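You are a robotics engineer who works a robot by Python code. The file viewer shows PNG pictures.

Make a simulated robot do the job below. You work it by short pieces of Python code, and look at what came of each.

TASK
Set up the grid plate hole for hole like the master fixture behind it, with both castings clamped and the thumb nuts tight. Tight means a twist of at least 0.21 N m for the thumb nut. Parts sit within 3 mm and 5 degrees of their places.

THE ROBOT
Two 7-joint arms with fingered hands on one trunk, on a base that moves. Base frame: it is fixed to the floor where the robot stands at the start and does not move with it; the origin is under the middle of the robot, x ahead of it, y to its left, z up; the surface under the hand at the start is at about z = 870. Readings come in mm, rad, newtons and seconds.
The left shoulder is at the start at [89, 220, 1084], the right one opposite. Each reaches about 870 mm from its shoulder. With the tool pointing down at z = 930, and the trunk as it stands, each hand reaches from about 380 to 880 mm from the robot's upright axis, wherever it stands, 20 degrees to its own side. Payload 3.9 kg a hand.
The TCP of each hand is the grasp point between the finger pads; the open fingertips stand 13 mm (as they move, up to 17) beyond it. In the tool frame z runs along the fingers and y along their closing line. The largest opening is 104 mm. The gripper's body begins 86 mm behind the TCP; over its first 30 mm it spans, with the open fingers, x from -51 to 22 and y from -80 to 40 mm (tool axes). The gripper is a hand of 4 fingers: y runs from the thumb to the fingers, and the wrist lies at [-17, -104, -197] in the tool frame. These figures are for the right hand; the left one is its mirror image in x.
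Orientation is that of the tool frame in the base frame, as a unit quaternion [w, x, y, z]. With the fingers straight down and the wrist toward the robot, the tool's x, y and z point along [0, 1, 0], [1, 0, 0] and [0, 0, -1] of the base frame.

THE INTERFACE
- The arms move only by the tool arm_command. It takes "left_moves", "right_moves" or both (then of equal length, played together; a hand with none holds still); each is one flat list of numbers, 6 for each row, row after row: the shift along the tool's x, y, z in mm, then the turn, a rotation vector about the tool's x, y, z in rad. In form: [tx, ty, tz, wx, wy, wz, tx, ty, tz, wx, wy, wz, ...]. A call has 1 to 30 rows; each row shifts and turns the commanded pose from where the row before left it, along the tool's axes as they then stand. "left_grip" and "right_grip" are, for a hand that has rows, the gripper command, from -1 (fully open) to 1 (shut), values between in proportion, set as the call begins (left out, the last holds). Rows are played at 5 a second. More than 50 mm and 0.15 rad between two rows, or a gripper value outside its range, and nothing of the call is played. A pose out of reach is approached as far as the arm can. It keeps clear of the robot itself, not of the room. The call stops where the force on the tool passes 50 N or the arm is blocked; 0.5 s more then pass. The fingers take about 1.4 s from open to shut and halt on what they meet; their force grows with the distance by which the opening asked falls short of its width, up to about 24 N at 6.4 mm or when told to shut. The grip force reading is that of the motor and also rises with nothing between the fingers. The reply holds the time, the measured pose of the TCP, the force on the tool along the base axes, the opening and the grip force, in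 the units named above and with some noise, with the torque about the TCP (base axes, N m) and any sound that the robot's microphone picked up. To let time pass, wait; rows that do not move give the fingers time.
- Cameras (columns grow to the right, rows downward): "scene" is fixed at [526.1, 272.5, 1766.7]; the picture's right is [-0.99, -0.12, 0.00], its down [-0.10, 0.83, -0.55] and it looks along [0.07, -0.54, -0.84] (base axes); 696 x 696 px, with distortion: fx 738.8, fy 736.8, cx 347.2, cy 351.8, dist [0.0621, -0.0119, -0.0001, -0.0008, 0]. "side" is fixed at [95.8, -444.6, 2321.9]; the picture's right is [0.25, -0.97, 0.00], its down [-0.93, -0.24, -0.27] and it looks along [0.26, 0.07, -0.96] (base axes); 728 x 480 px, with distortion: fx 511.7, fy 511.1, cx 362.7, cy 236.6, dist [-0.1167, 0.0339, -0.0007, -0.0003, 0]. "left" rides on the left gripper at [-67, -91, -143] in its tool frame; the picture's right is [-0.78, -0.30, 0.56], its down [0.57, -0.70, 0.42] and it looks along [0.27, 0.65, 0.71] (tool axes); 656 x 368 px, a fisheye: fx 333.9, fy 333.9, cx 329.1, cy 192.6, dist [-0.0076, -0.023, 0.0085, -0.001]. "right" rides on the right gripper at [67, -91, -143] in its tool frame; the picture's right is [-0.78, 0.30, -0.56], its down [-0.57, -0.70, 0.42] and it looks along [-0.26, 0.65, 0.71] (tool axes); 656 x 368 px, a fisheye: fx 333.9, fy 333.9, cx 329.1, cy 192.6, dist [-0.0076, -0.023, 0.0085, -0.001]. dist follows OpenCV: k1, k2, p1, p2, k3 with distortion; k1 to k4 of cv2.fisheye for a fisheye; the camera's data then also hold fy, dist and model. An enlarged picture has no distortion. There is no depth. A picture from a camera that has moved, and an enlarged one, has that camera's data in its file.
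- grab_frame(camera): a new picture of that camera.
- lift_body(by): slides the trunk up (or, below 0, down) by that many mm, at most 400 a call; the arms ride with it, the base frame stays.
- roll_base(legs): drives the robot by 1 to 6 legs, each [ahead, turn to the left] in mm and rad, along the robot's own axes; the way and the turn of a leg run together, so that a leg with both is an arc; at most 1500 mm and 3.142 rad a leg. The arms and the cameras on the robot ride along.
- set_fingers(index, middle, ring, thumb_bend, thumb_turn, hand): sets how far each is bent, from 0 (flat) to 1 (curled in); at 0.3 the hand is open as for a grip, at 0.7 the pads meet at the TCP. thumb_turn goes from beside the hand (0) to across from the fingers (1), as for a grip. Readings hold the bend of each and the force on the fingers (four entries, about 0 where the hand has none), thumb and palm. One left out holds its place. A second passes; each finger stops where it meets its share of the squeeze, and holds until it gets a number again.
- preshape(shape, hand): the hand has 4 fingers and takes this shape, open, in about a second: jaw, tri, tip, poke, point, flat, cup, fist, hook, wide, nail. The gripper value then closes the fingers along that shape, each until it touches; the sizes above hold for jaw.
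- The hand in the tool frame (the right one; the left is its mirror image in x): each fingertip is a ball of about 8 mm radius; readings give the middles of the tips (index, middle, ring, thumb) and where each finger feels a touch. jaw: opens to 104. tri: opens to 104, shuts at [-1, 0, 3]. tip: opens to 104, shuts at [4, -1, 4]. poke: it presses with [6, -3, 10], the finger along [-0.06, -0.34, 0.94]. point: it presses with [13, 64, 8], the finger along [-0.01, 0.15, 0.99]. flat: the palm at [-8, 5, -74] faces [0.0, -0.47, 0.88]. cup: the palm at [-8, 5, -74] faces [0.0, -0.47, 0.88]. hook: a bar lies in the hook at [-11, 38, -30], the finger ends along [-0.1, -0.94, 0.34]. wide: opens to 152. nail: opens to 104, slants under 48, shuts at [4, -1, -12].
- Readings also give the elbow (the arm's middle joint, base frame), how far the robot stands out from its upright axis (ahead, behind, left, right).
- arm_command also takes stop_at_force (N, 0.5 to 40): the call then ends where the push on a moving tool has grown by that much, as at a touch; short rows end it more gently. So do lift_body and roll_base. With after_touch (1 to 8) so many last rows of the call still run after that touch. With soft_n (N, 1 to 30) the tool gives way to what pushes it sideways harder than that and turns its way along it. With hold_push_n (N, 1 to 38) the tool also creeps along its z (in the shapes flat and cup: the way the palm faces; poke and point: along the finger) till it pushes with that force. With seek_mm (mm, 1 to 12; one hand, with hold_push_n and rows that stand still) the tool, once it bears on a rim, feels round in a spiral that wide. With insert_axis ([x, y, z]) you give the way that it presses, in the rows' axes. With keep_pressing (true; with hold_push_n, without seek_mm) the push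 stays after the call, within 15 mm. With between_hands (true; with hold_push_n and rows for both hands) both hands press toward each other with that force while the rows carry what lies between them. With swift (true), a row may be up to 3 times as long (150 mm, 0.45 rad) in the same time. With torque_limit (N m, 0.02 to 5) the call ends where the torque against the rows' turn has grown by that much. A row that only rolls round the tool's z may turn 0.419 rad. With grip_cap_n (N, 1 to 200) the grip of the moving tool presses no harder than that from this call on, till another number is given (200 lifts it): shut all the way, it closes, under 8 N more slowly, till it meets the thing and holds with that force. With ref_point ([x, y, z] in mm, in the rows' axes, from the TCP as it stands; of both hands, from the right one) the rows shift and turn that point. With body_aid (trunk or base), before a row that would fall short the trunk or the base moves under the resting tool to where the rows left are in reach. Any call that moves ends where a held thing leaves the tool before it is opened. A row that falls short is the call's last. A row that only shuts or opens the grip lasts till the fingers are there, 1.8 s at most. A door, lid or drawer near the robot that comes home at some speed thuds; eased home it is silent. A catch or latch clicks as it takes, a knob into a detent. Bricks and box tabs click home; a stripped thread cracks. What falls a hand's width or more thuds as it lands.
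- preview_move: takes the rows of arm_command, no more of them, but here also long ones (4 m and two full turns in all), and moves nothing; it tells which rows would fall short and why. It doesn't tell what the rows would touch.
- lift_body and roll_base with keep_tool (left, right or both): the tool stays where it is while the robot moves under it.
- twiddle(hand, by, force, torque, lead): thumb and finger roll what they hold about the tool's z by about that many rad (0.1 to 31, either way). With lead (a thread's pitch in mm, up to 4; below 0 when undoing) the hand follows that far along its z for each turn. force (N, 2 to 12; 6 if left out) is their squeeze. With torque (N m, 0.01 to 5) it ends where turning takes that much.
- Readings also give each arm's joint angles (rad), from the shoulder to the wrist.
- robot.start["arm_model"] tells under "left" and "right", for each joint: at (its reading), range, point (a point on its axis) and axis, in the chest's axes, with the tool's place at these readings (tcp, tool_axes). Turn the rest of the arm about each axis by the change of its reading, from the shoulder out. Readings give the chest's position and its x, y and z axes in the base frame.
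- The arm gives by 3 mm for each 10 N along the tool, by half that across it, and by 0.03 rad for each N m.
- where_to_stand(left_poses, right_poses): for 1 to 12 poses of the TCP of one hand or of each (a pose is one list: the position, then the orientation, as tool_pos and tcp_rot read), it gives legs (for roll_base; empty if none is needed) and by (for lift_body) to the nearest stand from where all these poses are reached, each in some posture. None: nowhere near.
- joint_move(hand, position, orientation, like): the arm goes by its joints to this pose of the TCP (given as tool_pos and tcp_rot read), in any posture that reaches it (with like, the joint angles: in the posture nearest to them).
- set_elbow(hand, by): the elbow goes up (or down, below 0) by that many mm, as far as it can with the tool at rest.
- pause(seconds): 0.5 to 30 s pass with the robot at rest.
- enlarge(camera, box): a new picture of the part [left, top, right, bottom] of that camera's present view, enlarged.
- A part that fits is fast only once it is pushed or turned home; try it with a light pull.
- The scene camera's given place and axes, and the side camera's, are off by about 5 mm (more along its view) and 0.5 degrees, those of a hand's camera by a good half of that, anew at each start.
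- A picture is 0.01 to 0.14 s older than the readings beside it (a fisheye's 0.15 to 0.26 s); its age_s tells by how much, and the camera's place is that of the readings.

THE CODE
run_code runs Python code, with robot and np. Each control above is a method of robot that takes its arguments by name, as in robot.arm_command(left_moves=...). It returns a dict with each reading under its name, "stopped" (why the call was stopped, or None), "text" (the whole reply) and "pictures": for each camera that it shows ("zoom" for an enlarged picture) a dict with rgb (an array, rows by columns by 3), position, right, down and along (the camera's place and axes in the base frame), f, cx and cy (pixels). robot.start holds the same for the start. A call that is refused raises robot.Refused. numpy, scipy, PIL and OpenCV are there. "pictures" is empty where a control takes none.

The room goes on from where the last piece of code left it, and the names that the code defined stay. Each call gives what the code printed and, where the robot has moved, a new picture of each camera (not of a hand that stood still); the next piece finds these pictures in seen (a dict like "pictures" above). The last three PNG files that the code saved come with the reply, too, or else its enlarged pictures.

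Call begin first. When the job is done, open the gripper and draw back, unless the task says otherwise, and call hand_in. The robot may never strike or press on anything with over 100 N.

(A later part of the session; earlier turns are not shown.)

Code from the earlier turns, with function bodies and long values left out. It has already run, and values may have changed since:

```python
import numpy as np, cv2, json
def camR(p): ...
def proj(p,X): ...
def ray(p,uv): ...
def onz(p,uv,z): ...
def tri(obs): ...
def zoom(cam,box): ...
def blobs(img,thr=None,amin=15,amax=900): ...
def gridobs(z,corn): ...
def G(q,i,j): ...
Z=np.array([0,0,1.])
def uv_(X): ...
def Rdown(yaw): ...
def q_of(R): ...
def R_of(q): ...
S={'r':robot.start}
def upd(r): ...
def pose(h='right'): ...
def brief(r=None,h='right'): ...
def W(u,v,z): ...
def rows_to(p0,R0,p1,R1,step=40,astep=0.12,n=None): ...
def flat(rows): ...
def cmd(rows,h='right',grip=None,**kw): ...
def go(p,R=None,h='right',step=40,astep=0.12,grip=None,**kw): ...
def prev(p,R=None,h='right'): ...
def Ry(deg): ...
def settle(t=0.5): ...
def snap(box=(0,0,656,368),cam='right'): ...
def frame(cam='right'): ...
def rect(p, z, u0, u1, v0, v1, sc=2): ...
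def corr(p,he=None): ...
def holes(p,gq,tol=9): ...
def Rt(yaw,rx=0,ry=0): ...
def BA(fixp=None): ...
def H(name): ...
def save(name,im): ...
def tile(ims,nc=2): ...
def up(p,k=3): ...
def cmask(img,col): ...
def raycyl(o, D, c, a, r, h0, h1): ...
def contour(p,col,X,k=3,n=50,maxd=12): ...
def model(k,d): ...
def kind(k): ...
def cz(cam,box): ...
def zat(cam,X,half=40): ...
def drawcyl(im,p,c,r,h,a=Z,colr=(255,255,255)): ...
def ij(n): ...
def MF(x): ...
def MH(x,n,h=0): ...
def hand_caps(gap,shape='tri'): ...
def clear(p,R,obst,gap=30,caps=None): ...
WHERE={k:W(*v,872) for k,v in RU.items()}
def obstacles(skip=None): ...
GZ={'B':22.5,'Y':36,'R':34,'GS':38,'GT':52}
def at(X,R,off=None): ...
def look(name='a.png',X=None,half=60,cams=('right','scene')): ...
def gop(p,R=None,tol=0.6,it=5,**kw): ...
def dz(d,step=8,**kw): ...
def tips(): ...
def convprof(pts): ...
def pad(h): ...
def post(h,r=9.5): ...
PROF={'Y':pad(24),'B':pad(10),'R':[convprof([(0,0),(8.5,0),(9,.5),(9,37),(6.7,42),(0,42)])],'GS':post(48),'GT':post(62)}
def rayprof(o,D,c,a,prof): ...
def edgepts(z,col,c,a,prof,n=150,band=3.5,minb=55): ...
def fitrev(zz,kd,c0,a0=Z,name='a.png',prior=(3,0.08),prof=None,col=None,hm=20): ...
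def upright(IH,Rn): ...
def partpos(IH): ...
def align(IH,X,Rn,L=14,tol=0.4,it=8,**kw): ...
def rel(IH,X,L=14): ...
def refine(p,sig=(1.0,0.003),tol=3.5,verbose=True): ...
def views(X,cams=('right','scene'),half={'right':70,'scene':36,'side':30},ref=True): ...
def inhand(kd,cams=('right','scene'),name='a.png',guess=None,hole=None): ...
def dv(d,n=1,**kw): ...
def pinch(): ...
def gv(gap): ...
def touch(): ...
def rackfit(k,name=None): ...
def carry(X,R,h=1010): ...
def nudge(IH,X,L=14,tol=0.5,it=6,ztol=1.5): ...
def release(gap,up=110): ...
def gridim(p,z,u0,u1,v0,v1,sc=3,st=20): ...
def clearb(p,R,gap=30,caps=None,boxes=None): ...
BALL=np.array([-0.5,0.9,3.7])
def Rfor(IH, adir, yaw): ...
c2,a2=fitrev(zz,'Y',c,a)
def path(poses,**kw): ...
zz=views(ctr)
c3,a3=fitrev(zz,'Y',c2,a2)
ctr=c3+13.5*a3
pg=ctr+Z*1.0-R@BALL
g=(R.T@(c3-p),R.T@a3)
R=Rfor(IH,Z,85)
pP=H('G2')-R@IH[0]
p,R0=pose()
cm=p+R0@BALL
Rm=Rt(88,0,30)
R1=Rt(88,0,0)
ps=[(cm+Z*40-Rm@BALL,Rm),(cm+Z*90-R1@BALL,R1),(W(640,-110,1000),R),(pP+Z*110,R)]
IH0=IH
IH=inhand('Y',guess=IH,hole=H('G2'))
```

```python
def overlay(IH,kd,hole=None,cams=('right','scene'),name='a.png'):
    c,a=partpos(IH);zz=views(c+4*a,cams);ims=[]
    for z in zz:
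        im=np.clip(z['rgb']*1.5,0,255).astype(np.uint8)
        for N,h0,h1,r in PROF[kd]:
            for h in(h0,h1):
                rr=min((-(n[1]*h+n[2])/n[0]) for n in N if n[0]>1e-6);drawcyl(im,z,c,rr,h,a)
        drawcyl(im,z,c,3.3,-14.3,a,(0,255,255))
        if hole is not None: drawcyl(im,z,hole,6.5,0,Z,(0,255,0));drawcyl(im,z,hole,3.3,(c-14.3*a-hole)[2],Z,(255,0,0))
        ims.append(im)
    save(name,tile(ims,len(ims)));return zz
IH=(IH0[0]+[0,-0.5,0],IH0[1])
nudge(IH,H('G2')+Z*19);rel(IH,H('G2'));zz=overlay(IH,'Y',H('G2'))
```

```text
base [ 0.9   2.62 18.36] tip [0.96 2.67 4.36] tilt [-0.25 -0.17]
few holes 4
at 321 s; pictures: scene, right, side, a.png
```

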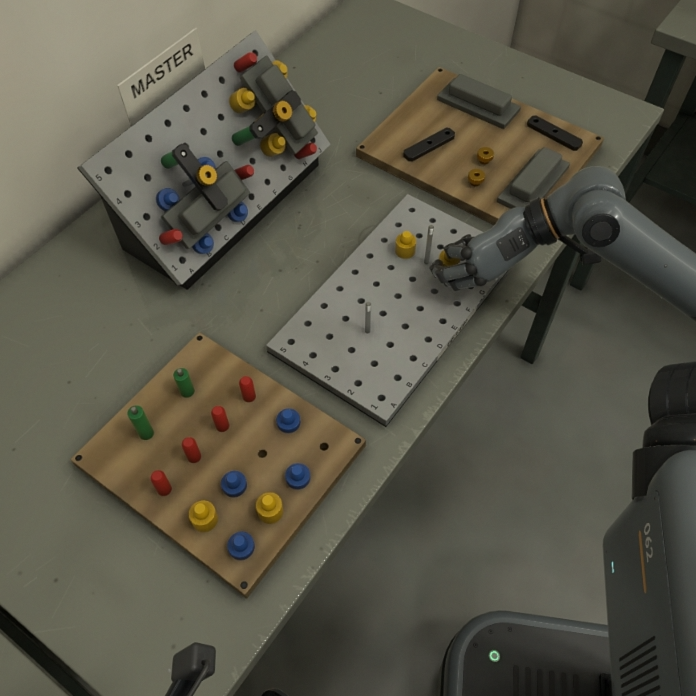

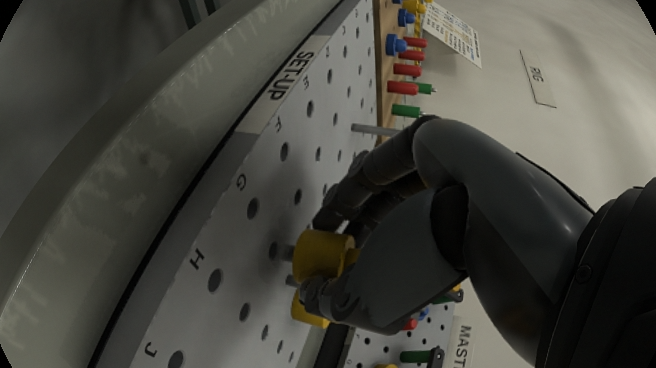

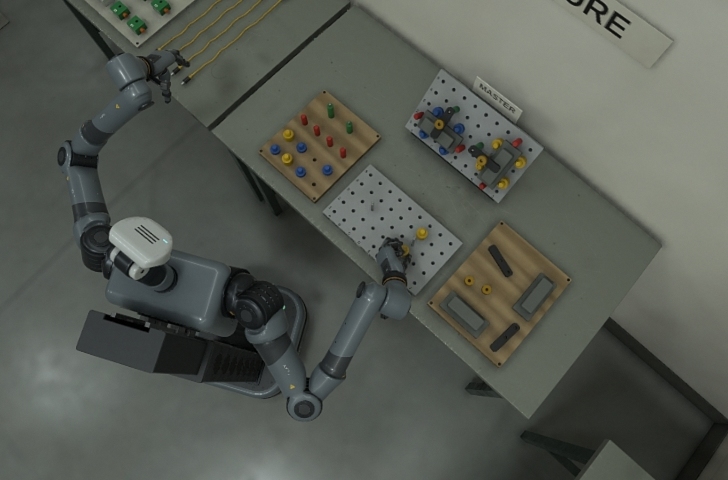

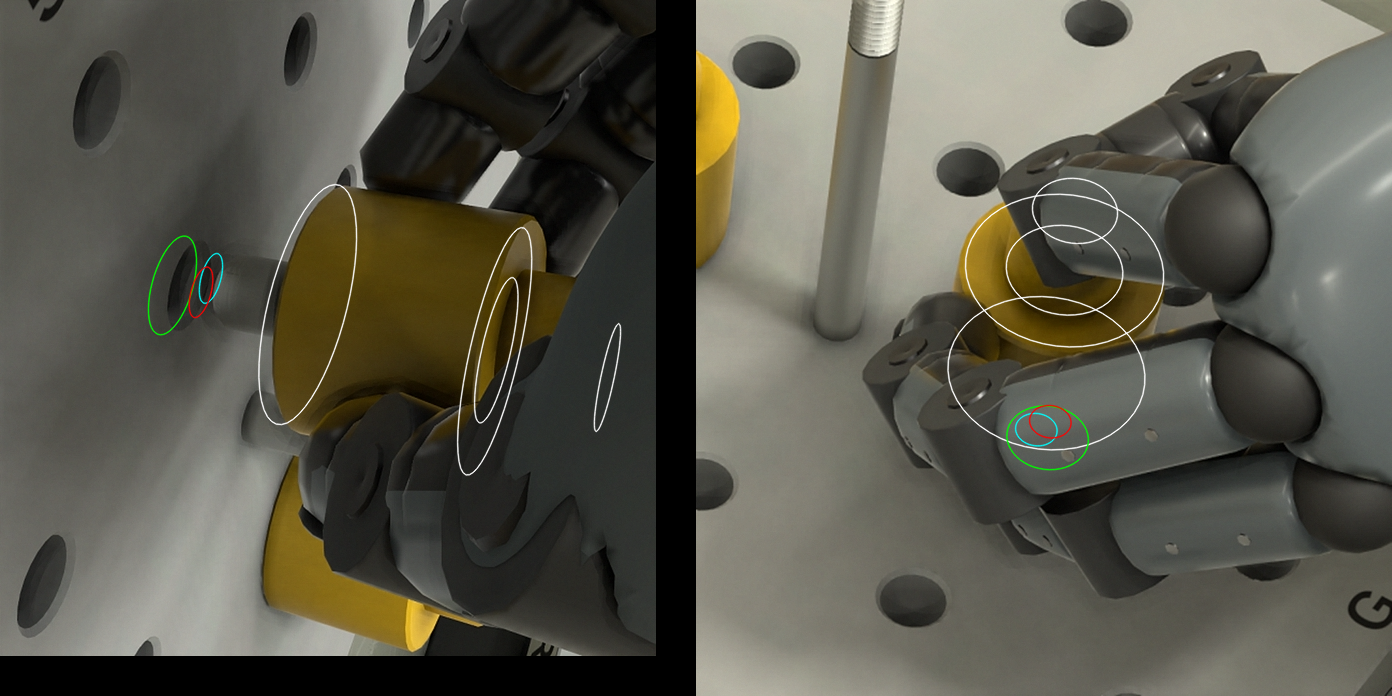

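```python
tgt=H('G2')+W(-0.9,-0.2,19)
def terr(IH,X,L=14): p0,R0=pose();return X-L*Z-(p0+R0@(IH[0]-L*IH[1]))
for i in range(8):
    e=terr(IH,tgt);print(uv_(e))
    if np.linalg.norm(e[:2])<0.7:break
    e[2]*=0.3;dv(uv_(e*0.4));settle()
r=dz(-20,2.5,stop_at_force=5);brief();rel(IH,H('G2'));zz=overlay(IH,'Y',H('G2'))
```

```text
[-1.86 -2.87  0.64]
[-0.64 -0.72 -0.46]
[-0.68 -0.85 -0.46]
[ 0.25  0.57 -0.46]
t 325.2 uvz [ 631.34 -178.02  899.5 ] yaw 85.1 F [-1.04  0.23  0.8 ] gap 25.0 gf 16.8 ff [6.9, 8.5, 0.1, 0.0, 15.3, 0.0] stop stopped in row 5 (right hand): the force on the tool changed by as much as was asked; the commanded pose now lies on the row's line, as far along as the tool got
base [-0.64 -0.54 14.37] tip [-0.54 -0.52  0.38] tilt [-0.42 -0.1 ]
refine 16 mean err [-2.24 -0.48] dx [0.06 1.02 0.36] [ 0.44 -1.76  0.43] res 0.73
at 325 s; pictures: scene, right, side, a.png
```

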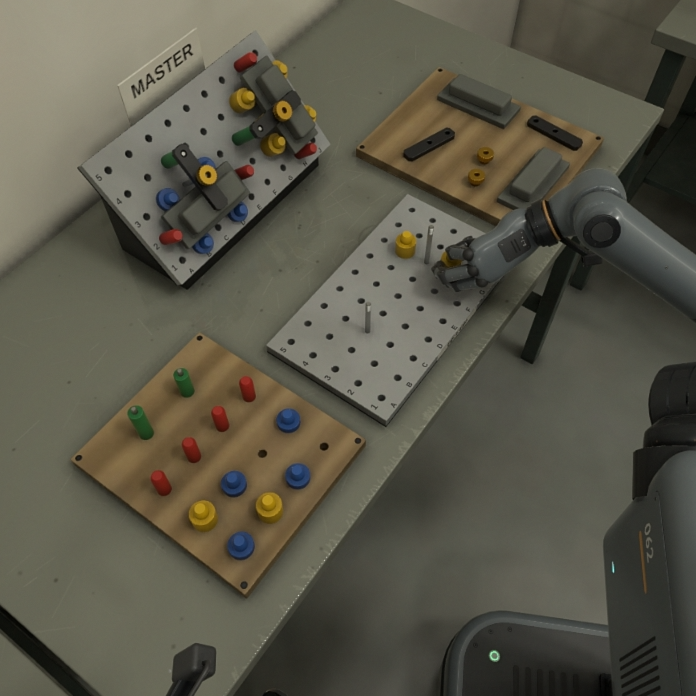

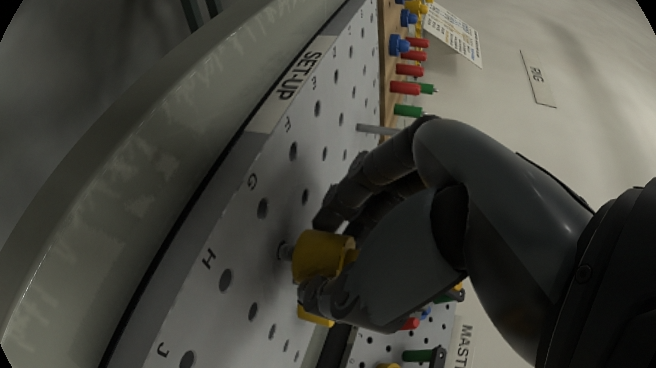

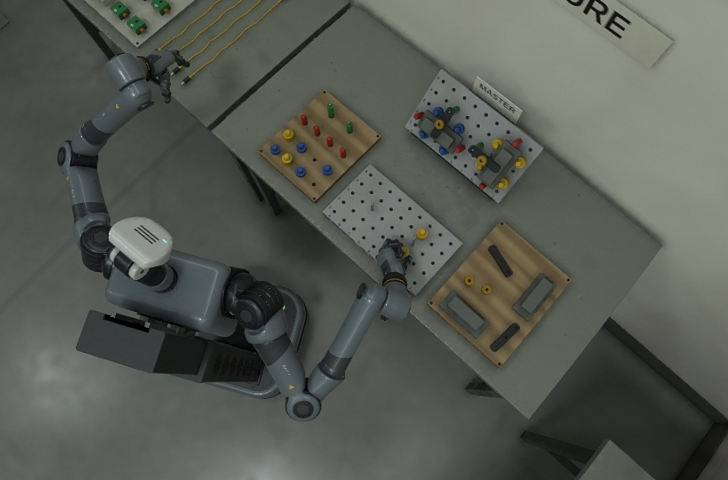

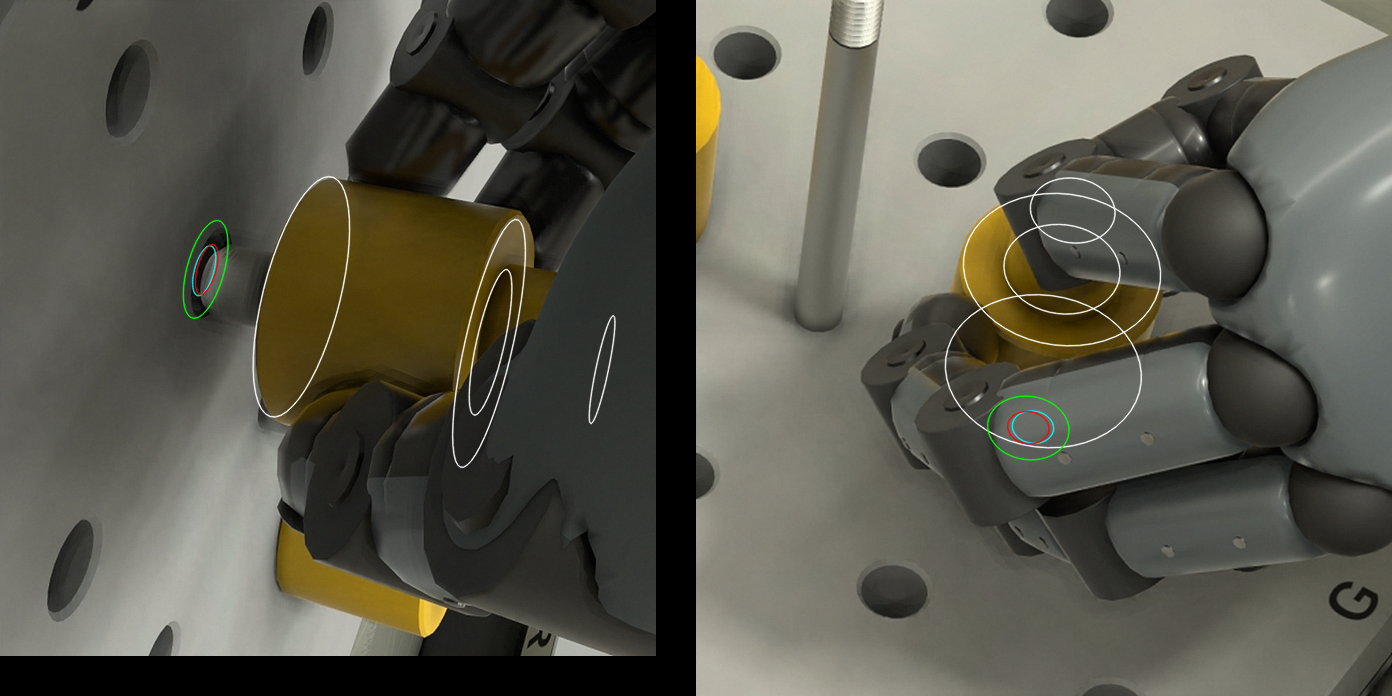

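```python
z=views(H('G2')+3*Z,('right',),{'right':30})[0]
im=np.clip(z['rgb']*2.5,0,255).astype(np.uint8);im2=im.copy();drawcyl(im2,z,H('G2'),6.4,0,Z,(0,255,0));drawcyl(im2,z,H('G2'),5.3,-1,Z,(0,255,0))
save('a.png',tile([im,im2]));print(uv_(z['position']-H('G2')));settle(1);print(S['r']['right_mean force'],S['r']['right_moment'])
```

```text
refine 16 mean err [-2.24 -0.49] dx [0.05 1.05 0.38] [ 0.3  -1.81  0.47] res 0.69
[-163.16  -75.8    72.6 ]
[-0.19, 1.08, 0.87] [0.0, -0.02, 0.02]
at 326 s; pictures: scene, side, a.png
```

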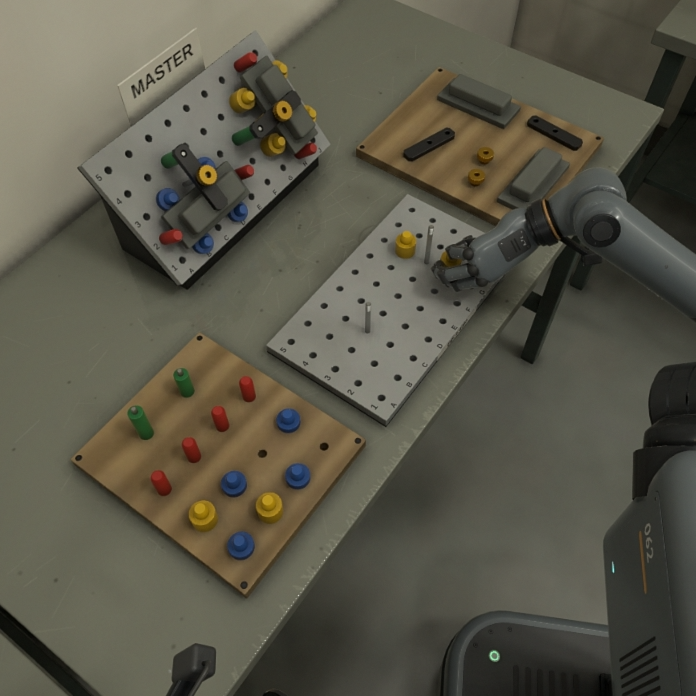

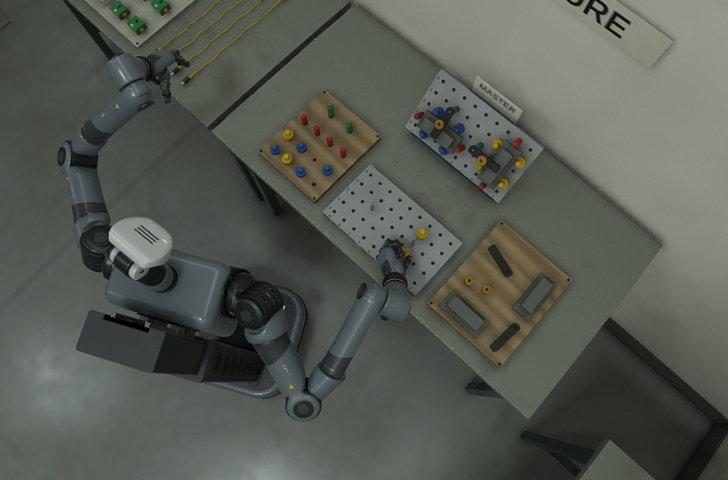

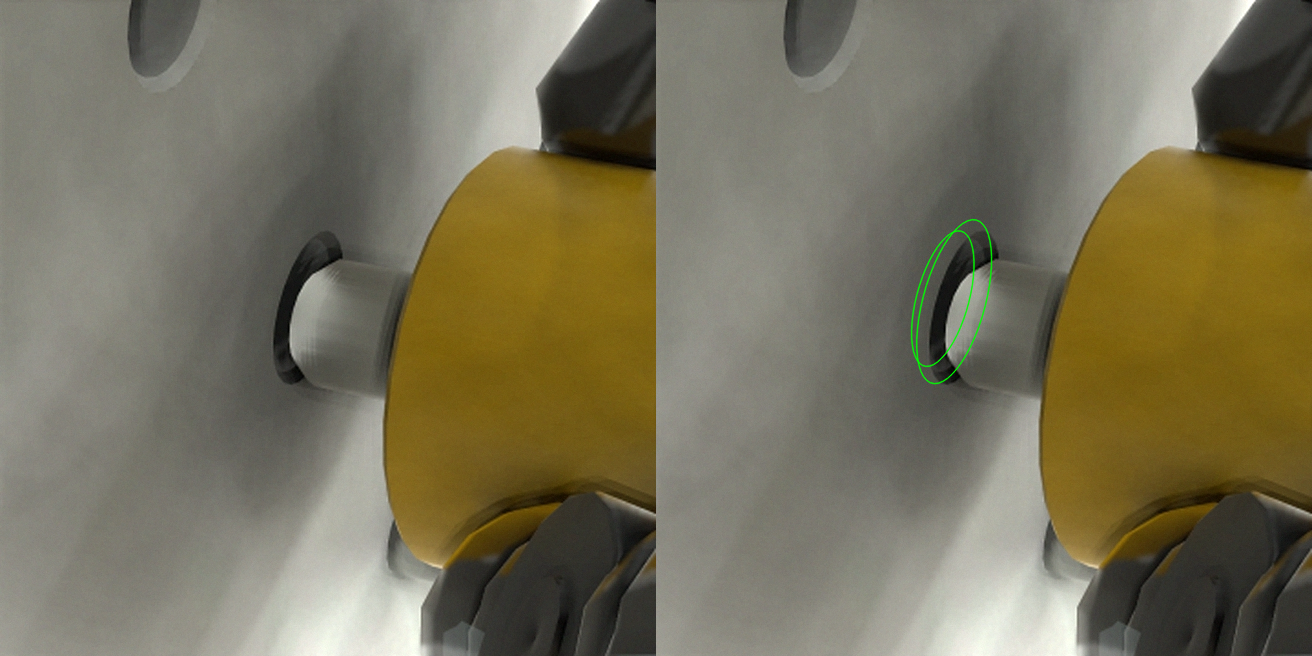

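```python
dv((-0.6,0.8,0))
p,R=pose()
r=cmd([[0]*6]*2,hold_push_n=6,seek_mm=3,insert_axis=[float(x) for x in R.T@-Z]);brief();rel(IH,H('G2'));print(r['text'].split('\n')[-3:])
zz=overlay(IH,'Y',H('G2'))
```

```text
t 330.6 uvz [ 630.68 -177.24  888.7 ] yaw 85.1 F [-0.22 -1.48  1.3 ] gap 24.6 gf 16.8 ff [10.7, 7.7, 0.1, 0.0, 16.2, 0.0] stop stopped in row 2 (right hand): it sank and bears again, or is held from two sides; the commanded pose is now the measured one
base [-1.66  0.44  3.47] tip [ -1.89   0.65 -10.52] tilt [ 0.94 -0.86]
['chest position: [151.9, 76.0, 1074.4]', 'chest axes: [[1.0, -0.0018, 0.0], [0.0018, 1.0, 0.0001], [0.0, -0.0001, 1.0]]', 'stopped in row 2 (right hand): it sank and bears again, or is held from two sides; the commanded pose is now the measured one']
refine 10 mean err [2.08 1.33] dx [-1.56 -0.39  0.84] [-1.06 -3.47 -2.07] res 0.99
at 331 s; pictures: scene, right, side, a.png
```

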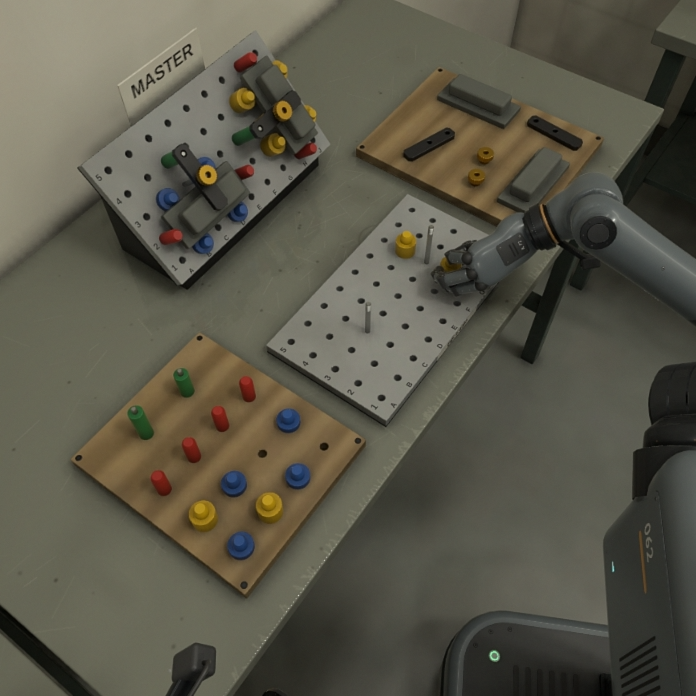

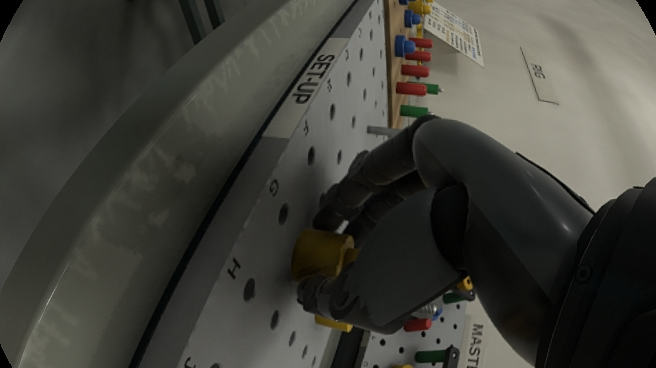

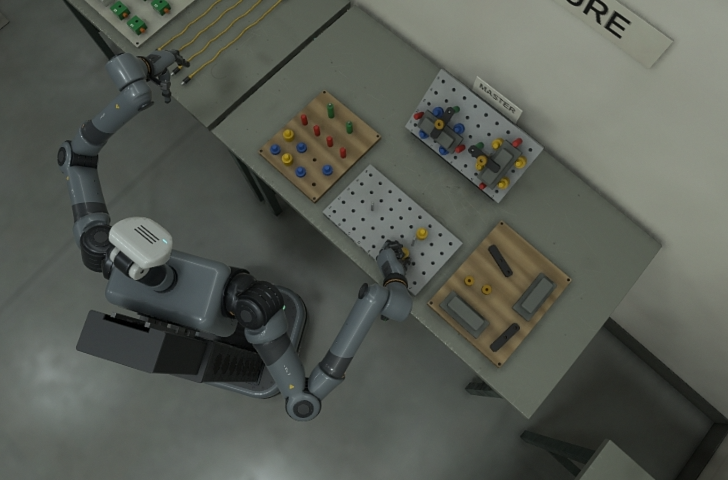

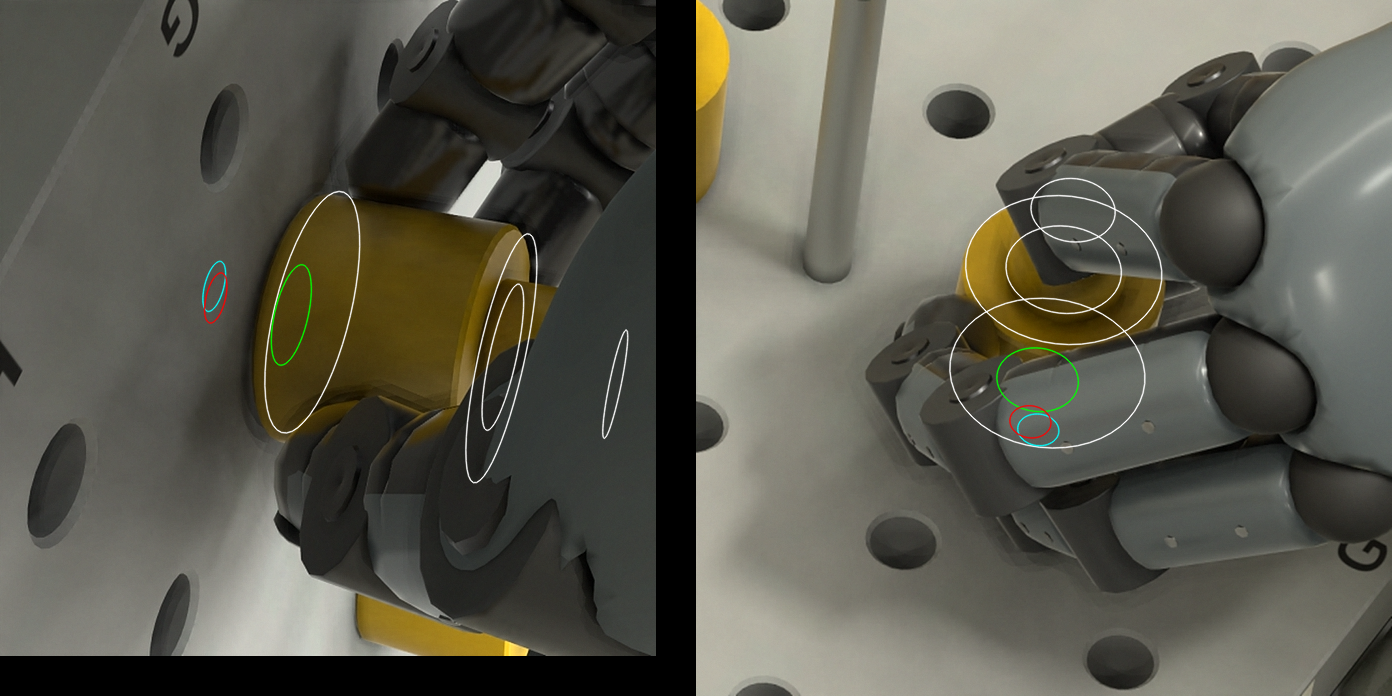

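```python
dv((0,0,1.0));release(42,120);WHERE['Y1']=H('G2')
go(W(640,-100,1020),Ry(45),astep=0.1)
GRIP={'Y':(42,16,20),'R':(32,6,14),'GS':(32,7,14),'GT':(32,7,14)}
def pick(k,yaw,lift=True):
    kd=kind(k);op,cl,cap=GRIP[kd];R=Ry(yaw);c=WHERE[k]
    print('clear',clear(at(c+Z*GZ[kd],R),R,obstacles(k),op))
    t=prev(at(c+Z*GZ[kd],R),R)
    if 'every row' not in t: print(t);return False
    p,R0=pose()
    if p[2]<1000: go(p*[1,1,0]+Z*1010)
    go(at(c*[1,1,0]+Z*1010,R),R,grip=gv(op));gop(at(c+Z*(GZ[kd]+45),R),R,it=2)
    r=gop(at(c+Z*GZ[kd],R),R,step=12,stop_at_force=4,it=4);brief()
    if r['stopped']: return False
    r=cmd([[0]*6],grip=gv(cl),grip_cap_n=cap);settle();brief();tips()
    if lift:
        r=dz(24,6,stop_at_force=12);brief()
        if r['stopped']:return False
    return True
def hover(k,n,yaw,h=32):
    kd=kind(k);R=Ry(yaw);X=H(n)
    print('clear',clear(at(X+Z*GZ[kd],R),R,obstacles(k),GRIP[kd][0]))
    carry(at(X,R),R,870+84+14+GZ[kd]+25)
    go(at(X+Z*(GZ[kd]+h),R),R,step=20);settle();brief()
    IH=inhand(kd,hole=X);rel(IH,X);return IH
def servo(IH,X,it=8,tol=0.6):
    for i in range(it):
        e=terr(IH,X);n=np.linalg.norm(e[:2])
        if n<tol and abs(e[2])<2:break
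        if np.linalg.norm(e)>4: dv(uv_(e*0.9),max(1,int(np.linalg.norm(e)/6)))
        else: e[2]*=0.3;dv(uv_(e*0.45))
        settle()
def insert(IH,n):
    X=H(n);servo(IH,X+Z*19);rel(IH,X)
    r=dz(-22,3,stop_at_force=5);c,a=partpos(IH);print('first stop at %.1f'%(c-X)[2],r['stopped'] is not None)
    if (c-X)[2]>2.5:
        p,R=pose();r=cmd([[0]*6]*2,hold_push_n=6,seek_mm=3,insert_axis=[float(x) for x in R.T@-Z]);print(r['stopped'])
    brief();rel(IH,X);c,a=partpos(IH);return (c-X)[2]<3.5
if pick('Y2',42): IH=hover('Y2','J4',30)
```

```text
clear (7.6, 'B4')
t 350.5 uvz [615.55 277.78 889.4 ] yaw 42.0 F [0.04 0.14 0.  ] gap 42.7 gf 0.0 ff [0.1, 0.0, 0.1, 0.1, 0.0, 0.0] stop None
t 352.3 uvz [615.72 277.87 889.3 ] yaw 42.0 F [ 1.08 -0.1   0.1 ] gap 24.5 gf 13.9 ff [7.3, 5.3, 0.1, 0.0, 12.2, 0.0] stop None
[[10.2, 21.4, 3.8], [-10.8, 19.3, 3.5], [-29.5, -5.7, -63.4], [-0.4, -19.6, 3.5]]
t 353.6 uvz [615.26 278.3  912.1 ] yaw 42.0 F [ 0.29  0.73 -1.7 ] gap 24.5 gf 19.8 ff [10.3, 7.4, 0.1, 0.1, 17.2, 0.1] stop None
clear (32.5, 'Y3')
t 361.6 uvz [ 716.71 -258.11  918.2 ] yaw 29.9 F [-0.11  0.62 -2.3 ] gap 23.3 gf 19.8 ff [10.5, 7.1, 0.0, 0.0, 16.3, 0.0] stop None
refine 30 mean err [-0.    0.64] dx [-0.1   0.61  0.94] [-1.41  0.57  0.13] res 0.46
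fit n [118, 139] med 0.22 tilt [-0.2   1.59]
in hand [ 0.8   0.23 19.76] [  1.56   0.86 -57.27]
base [ 0.82  1.45 28.64] tip [ 0.87  1.06 14.65] tilt [-0.2   1.59]
at 362 s; pictures: scene, right, side, a.png
```

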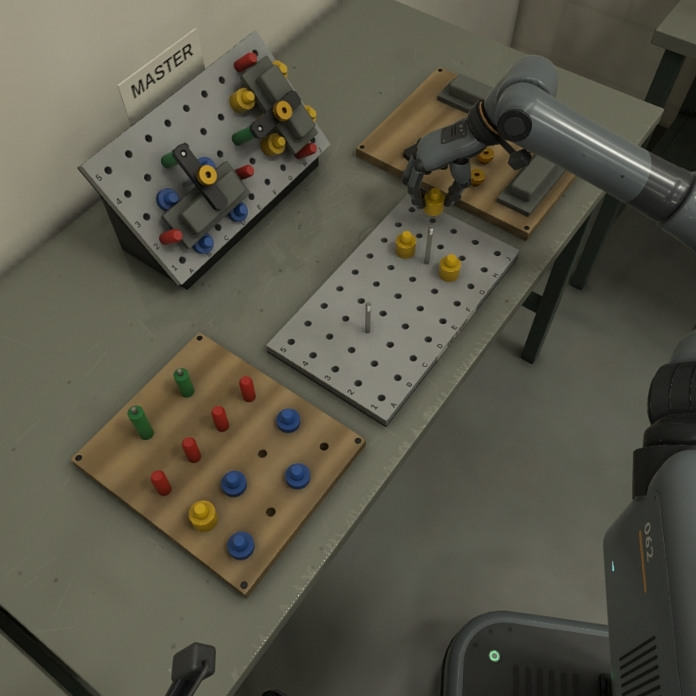

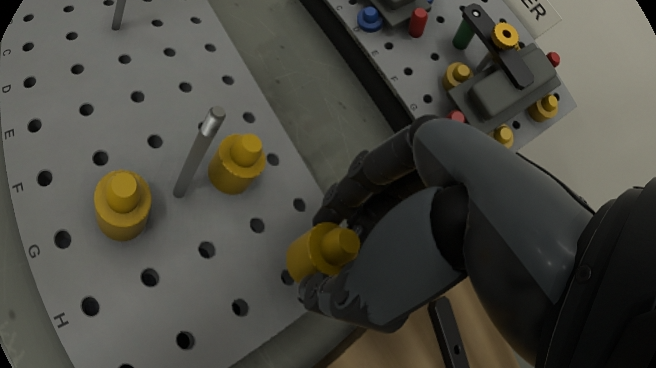

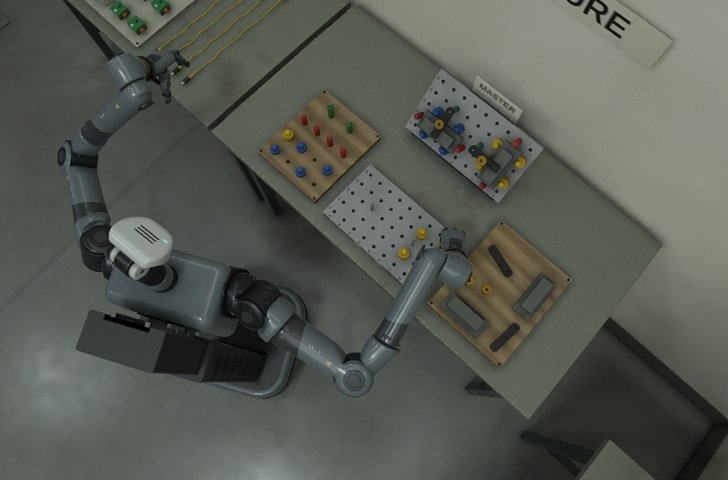

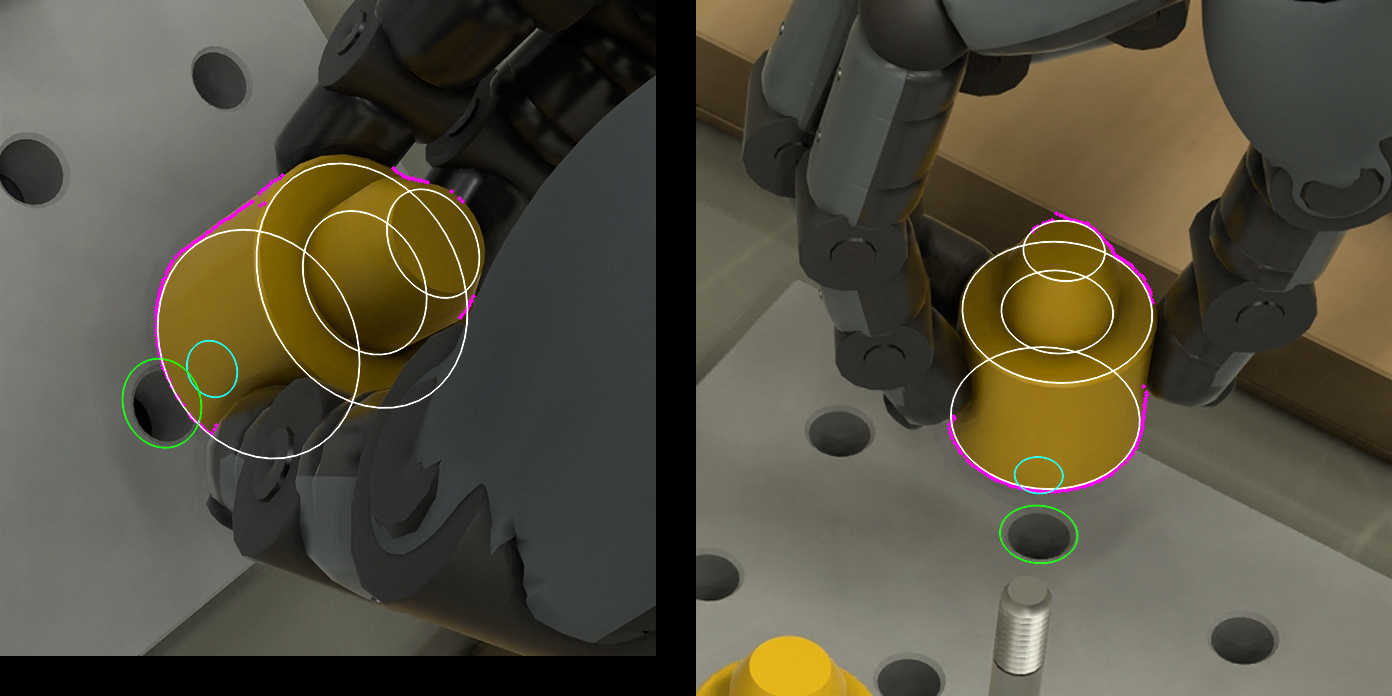

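```python
if insert(IH,'J4'):
    release(42);WHERE['Y2']=H('J4')
    if pick('Y4',45): IH=hover('Y4','J2',20)
```

```text
base [-0.25  0.07 20.04] tip [-0.2  -0.32  6.05] tilt [-0.2   1.59]
first stop at -0.8 False
t 369.3 uvz [ 715.29 -260.72  888.8 ] yaw 29.9 F [ 0.97 -2.2   1.4 ] gap 24.5 gf 20.1 ff [11.6, 7.1, 0.0, 0.0, 18.1, 0.0] stop None
base [-0.57 -1.16 -0.76] tip [ -0.49  -1.56 -14.75] tilt [-0.31  1.62]
clear (10.7, 'R4')
t 388.0 uvz [673.35 334.48 889.9 ] yaw 45.1 F [ 0.22  0.23 -0.6 ] gap 42.6 gf 0.1 ff [0.0, 0.0, 0.1, 0.0, 0.0, 0.1] stop None
t 389.8 uvz [673.53 334.58 889.7 ] yaw 45.1 F [0.15 0.77 0.2 ] gap 25.6 gf 14.0 ff [7.0, 5.6, 0.0, 0.0, 11.7, 0.1] stop None
[[9.1, 21.2, 4.2], [-11.0, 20.1, 3.0], [-29.9, -5.8, -62.4], [-1.0, -19.9, 3.2]]
t 391.2 uvz [674.85 333.82 912.8 ] yaw 45.1 F [ 0.38  0.55 -2.3 ] gap 24.0 gf 20.1 ff [9.9, 8.4, 0.1, 0.1, 17.1, 0.0] stop None
clear (10.2, 'Y2')
t 398.8 uvz [ 632.14 -258.23  918.5 ] yaw 20.0 F [ 1.   -0.37 -1.8 ] gap 23.8 gf 20.1 ff [10.7, 9.1, 0.0, 0.0, 16.7, 0.0] stop None
refine 28 mean err [ 0.67 -0.42] dx [-0.55  0.64 -0.99] [-1.53 -0.46 -0.76] res 0.43
fit n [130, 150] med 0.19 tilt [0.75 0.31]
in hand [-0.1   3.01 20.14] [  0.35   0.62 -57.3 ]
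base [-0.85  1.48 28.55] tip [-1.03  1.4  14.55] tilt [0.75 0.31]
at 399 s; pictures: scene, right, side, a.png
```

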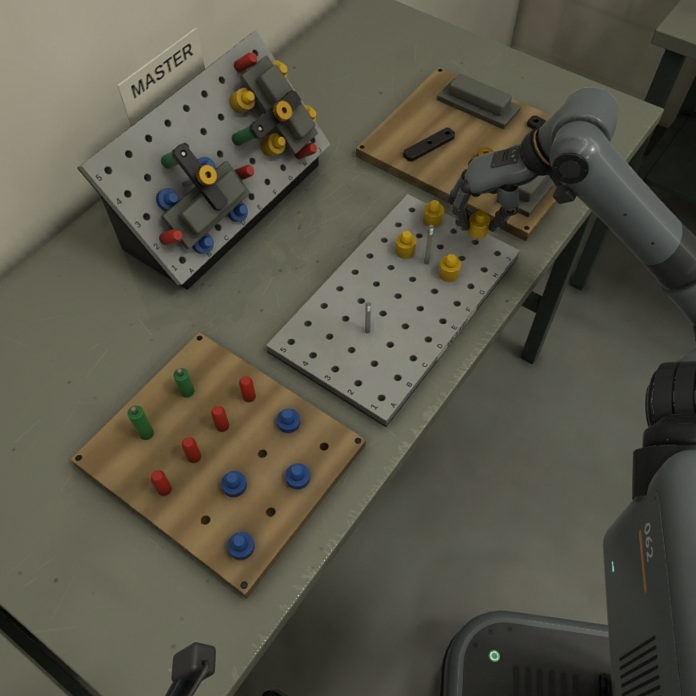

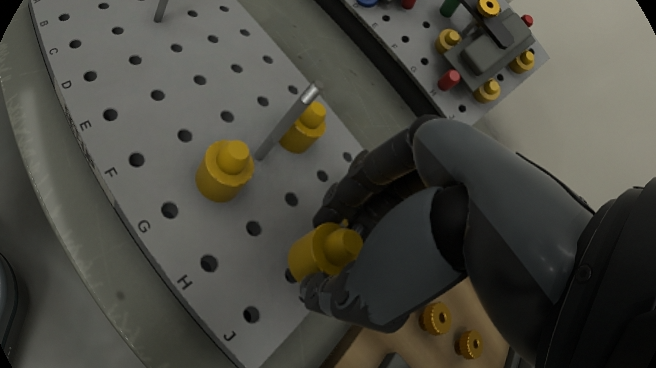

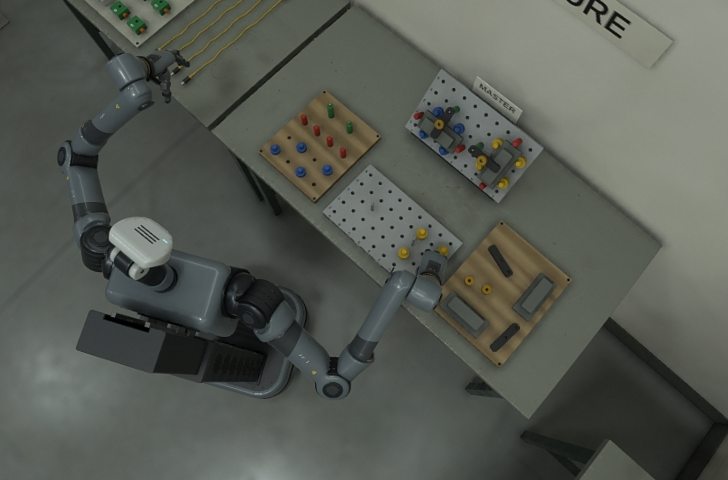

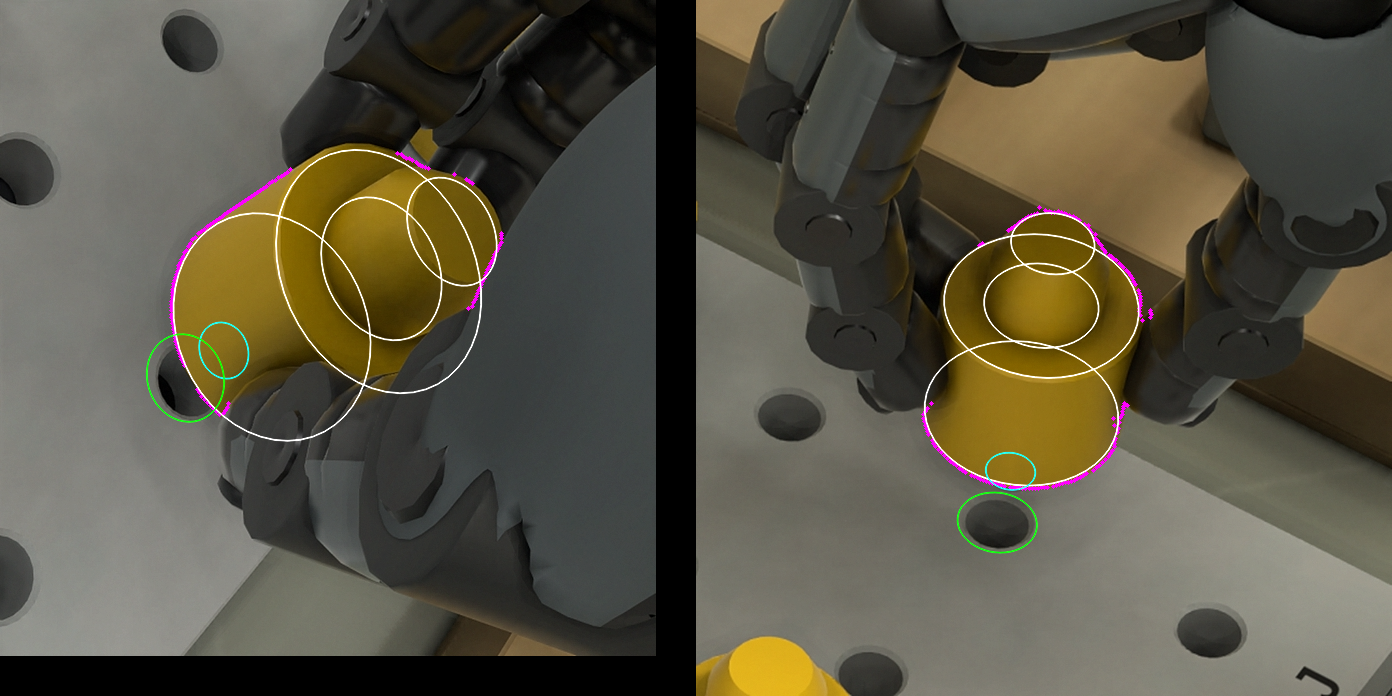

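```python
if insert(IH,'J2'):
    release(42);WHERE['Y4']=H('J2')
for k in WHERE:
    WHERE[k][2]=869.8
for k in GZ: pass
GZ.update({'Y':19,'R':33,'GS':38,'GT':52,'B':13.5})
for k in('B1','B2','B3','B4'):print(k,[(y,clear(WHERE[k]+Z*13,Ry(y),obstacles(k),40)[0]) for y in range(0,80,10)])
k='B1';R=Ry(40);c=WHERE[k]
p,R0=pose();go(p*[1,1,0]+Z*1010)
go(at(c*[1,1,0]+Z*1010,R),R,grip=gv(42));gop(at(c+Z*60,R),R,it=2)
r=gop(at(c+Z*18,R),R,step=12,stop_at_force=4,it=4);brief()
r=dz(-8,1,stop_at_force=2.5);brief();tips();touch();print('tcp over rack',pose()[0][2]-869.8)
zz=look(X=c+8*Z,half=40)
```

```text
base [ 0.21  0.58 17.95] tip [0.03 0.5  3.95] tilt [0.75 0.31]
first stop at -0.1 False
t 404.0 uvz [ 634.37 -260.43  889.8 ] yaw 20.0 F [ 0.29 -0.53  2.8 ] gap 23.8 gf 20.2 ff [11.0, 10.1, 0.1, 0.0, 17.9, 0.0] stop None
base [ 1.45 -0.75 -0.14] tip [  1.32  -0.85 -14.14] tilt [0.53 0.39]
B1 [(0, 23.5), (10, 23.2), (20, 21.0), (30, 20.6), (40, 18.3), (50, 15.2), (60, 14.5), (70, 16.3)]
B2 [(0, 23.3), (10, 27.2), (20, 28.3), (30, 31.3), (40, 35.8), (50, 38.4), (60, 39.4), (70, 41.4)]
B3 [(0, 0.6), (10, -3.6), (20, -1.8), (30, 4.8), (40, 10.3), (50, 8.0), (60, 8.6), (70, 12.0)]
B4 [(0, 0.3), (10, -3.7), (20, -1.7), (30, 4.9), (40, 10.1), (50, 7.9), (60, 8.5), (70, 12.0)]
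t 423.2 uvz [613.56 223.16 888.9 ] yaw 40.2 F [ 0.14 -0.04  0.3 ] gap 42.9 gf 0.1 ff [0.0, 0.0, 0.1, 0.1, 0.0, 0.0] stop None
t 425.4 uvz [614.21 223.85 882.7 ] yaw 40.2 F [ 0.01 -0.22  1.7 ] gap 42.9 gf 0.1 ff [0.6, 0.1, 0.0, 0.1, 0.1, 0.0] stop stopped in row 8 (right hand): the force on the tool changed by as much as was asked; the commanded pose now lies on the row's line, as far along as the tool got
[[8.2, 29.3, 4.3], [-10.9, 28.6, 3.2], [-29.6, -6.7, -53.7], [0.3, -30.9, 3.1]]
['right_touch: [[14.1, 30.3, 13.7], -, -, -]']
tcp over rack 12.900000000000091
at 425 s; pictures: scene, right, side, a.png
```

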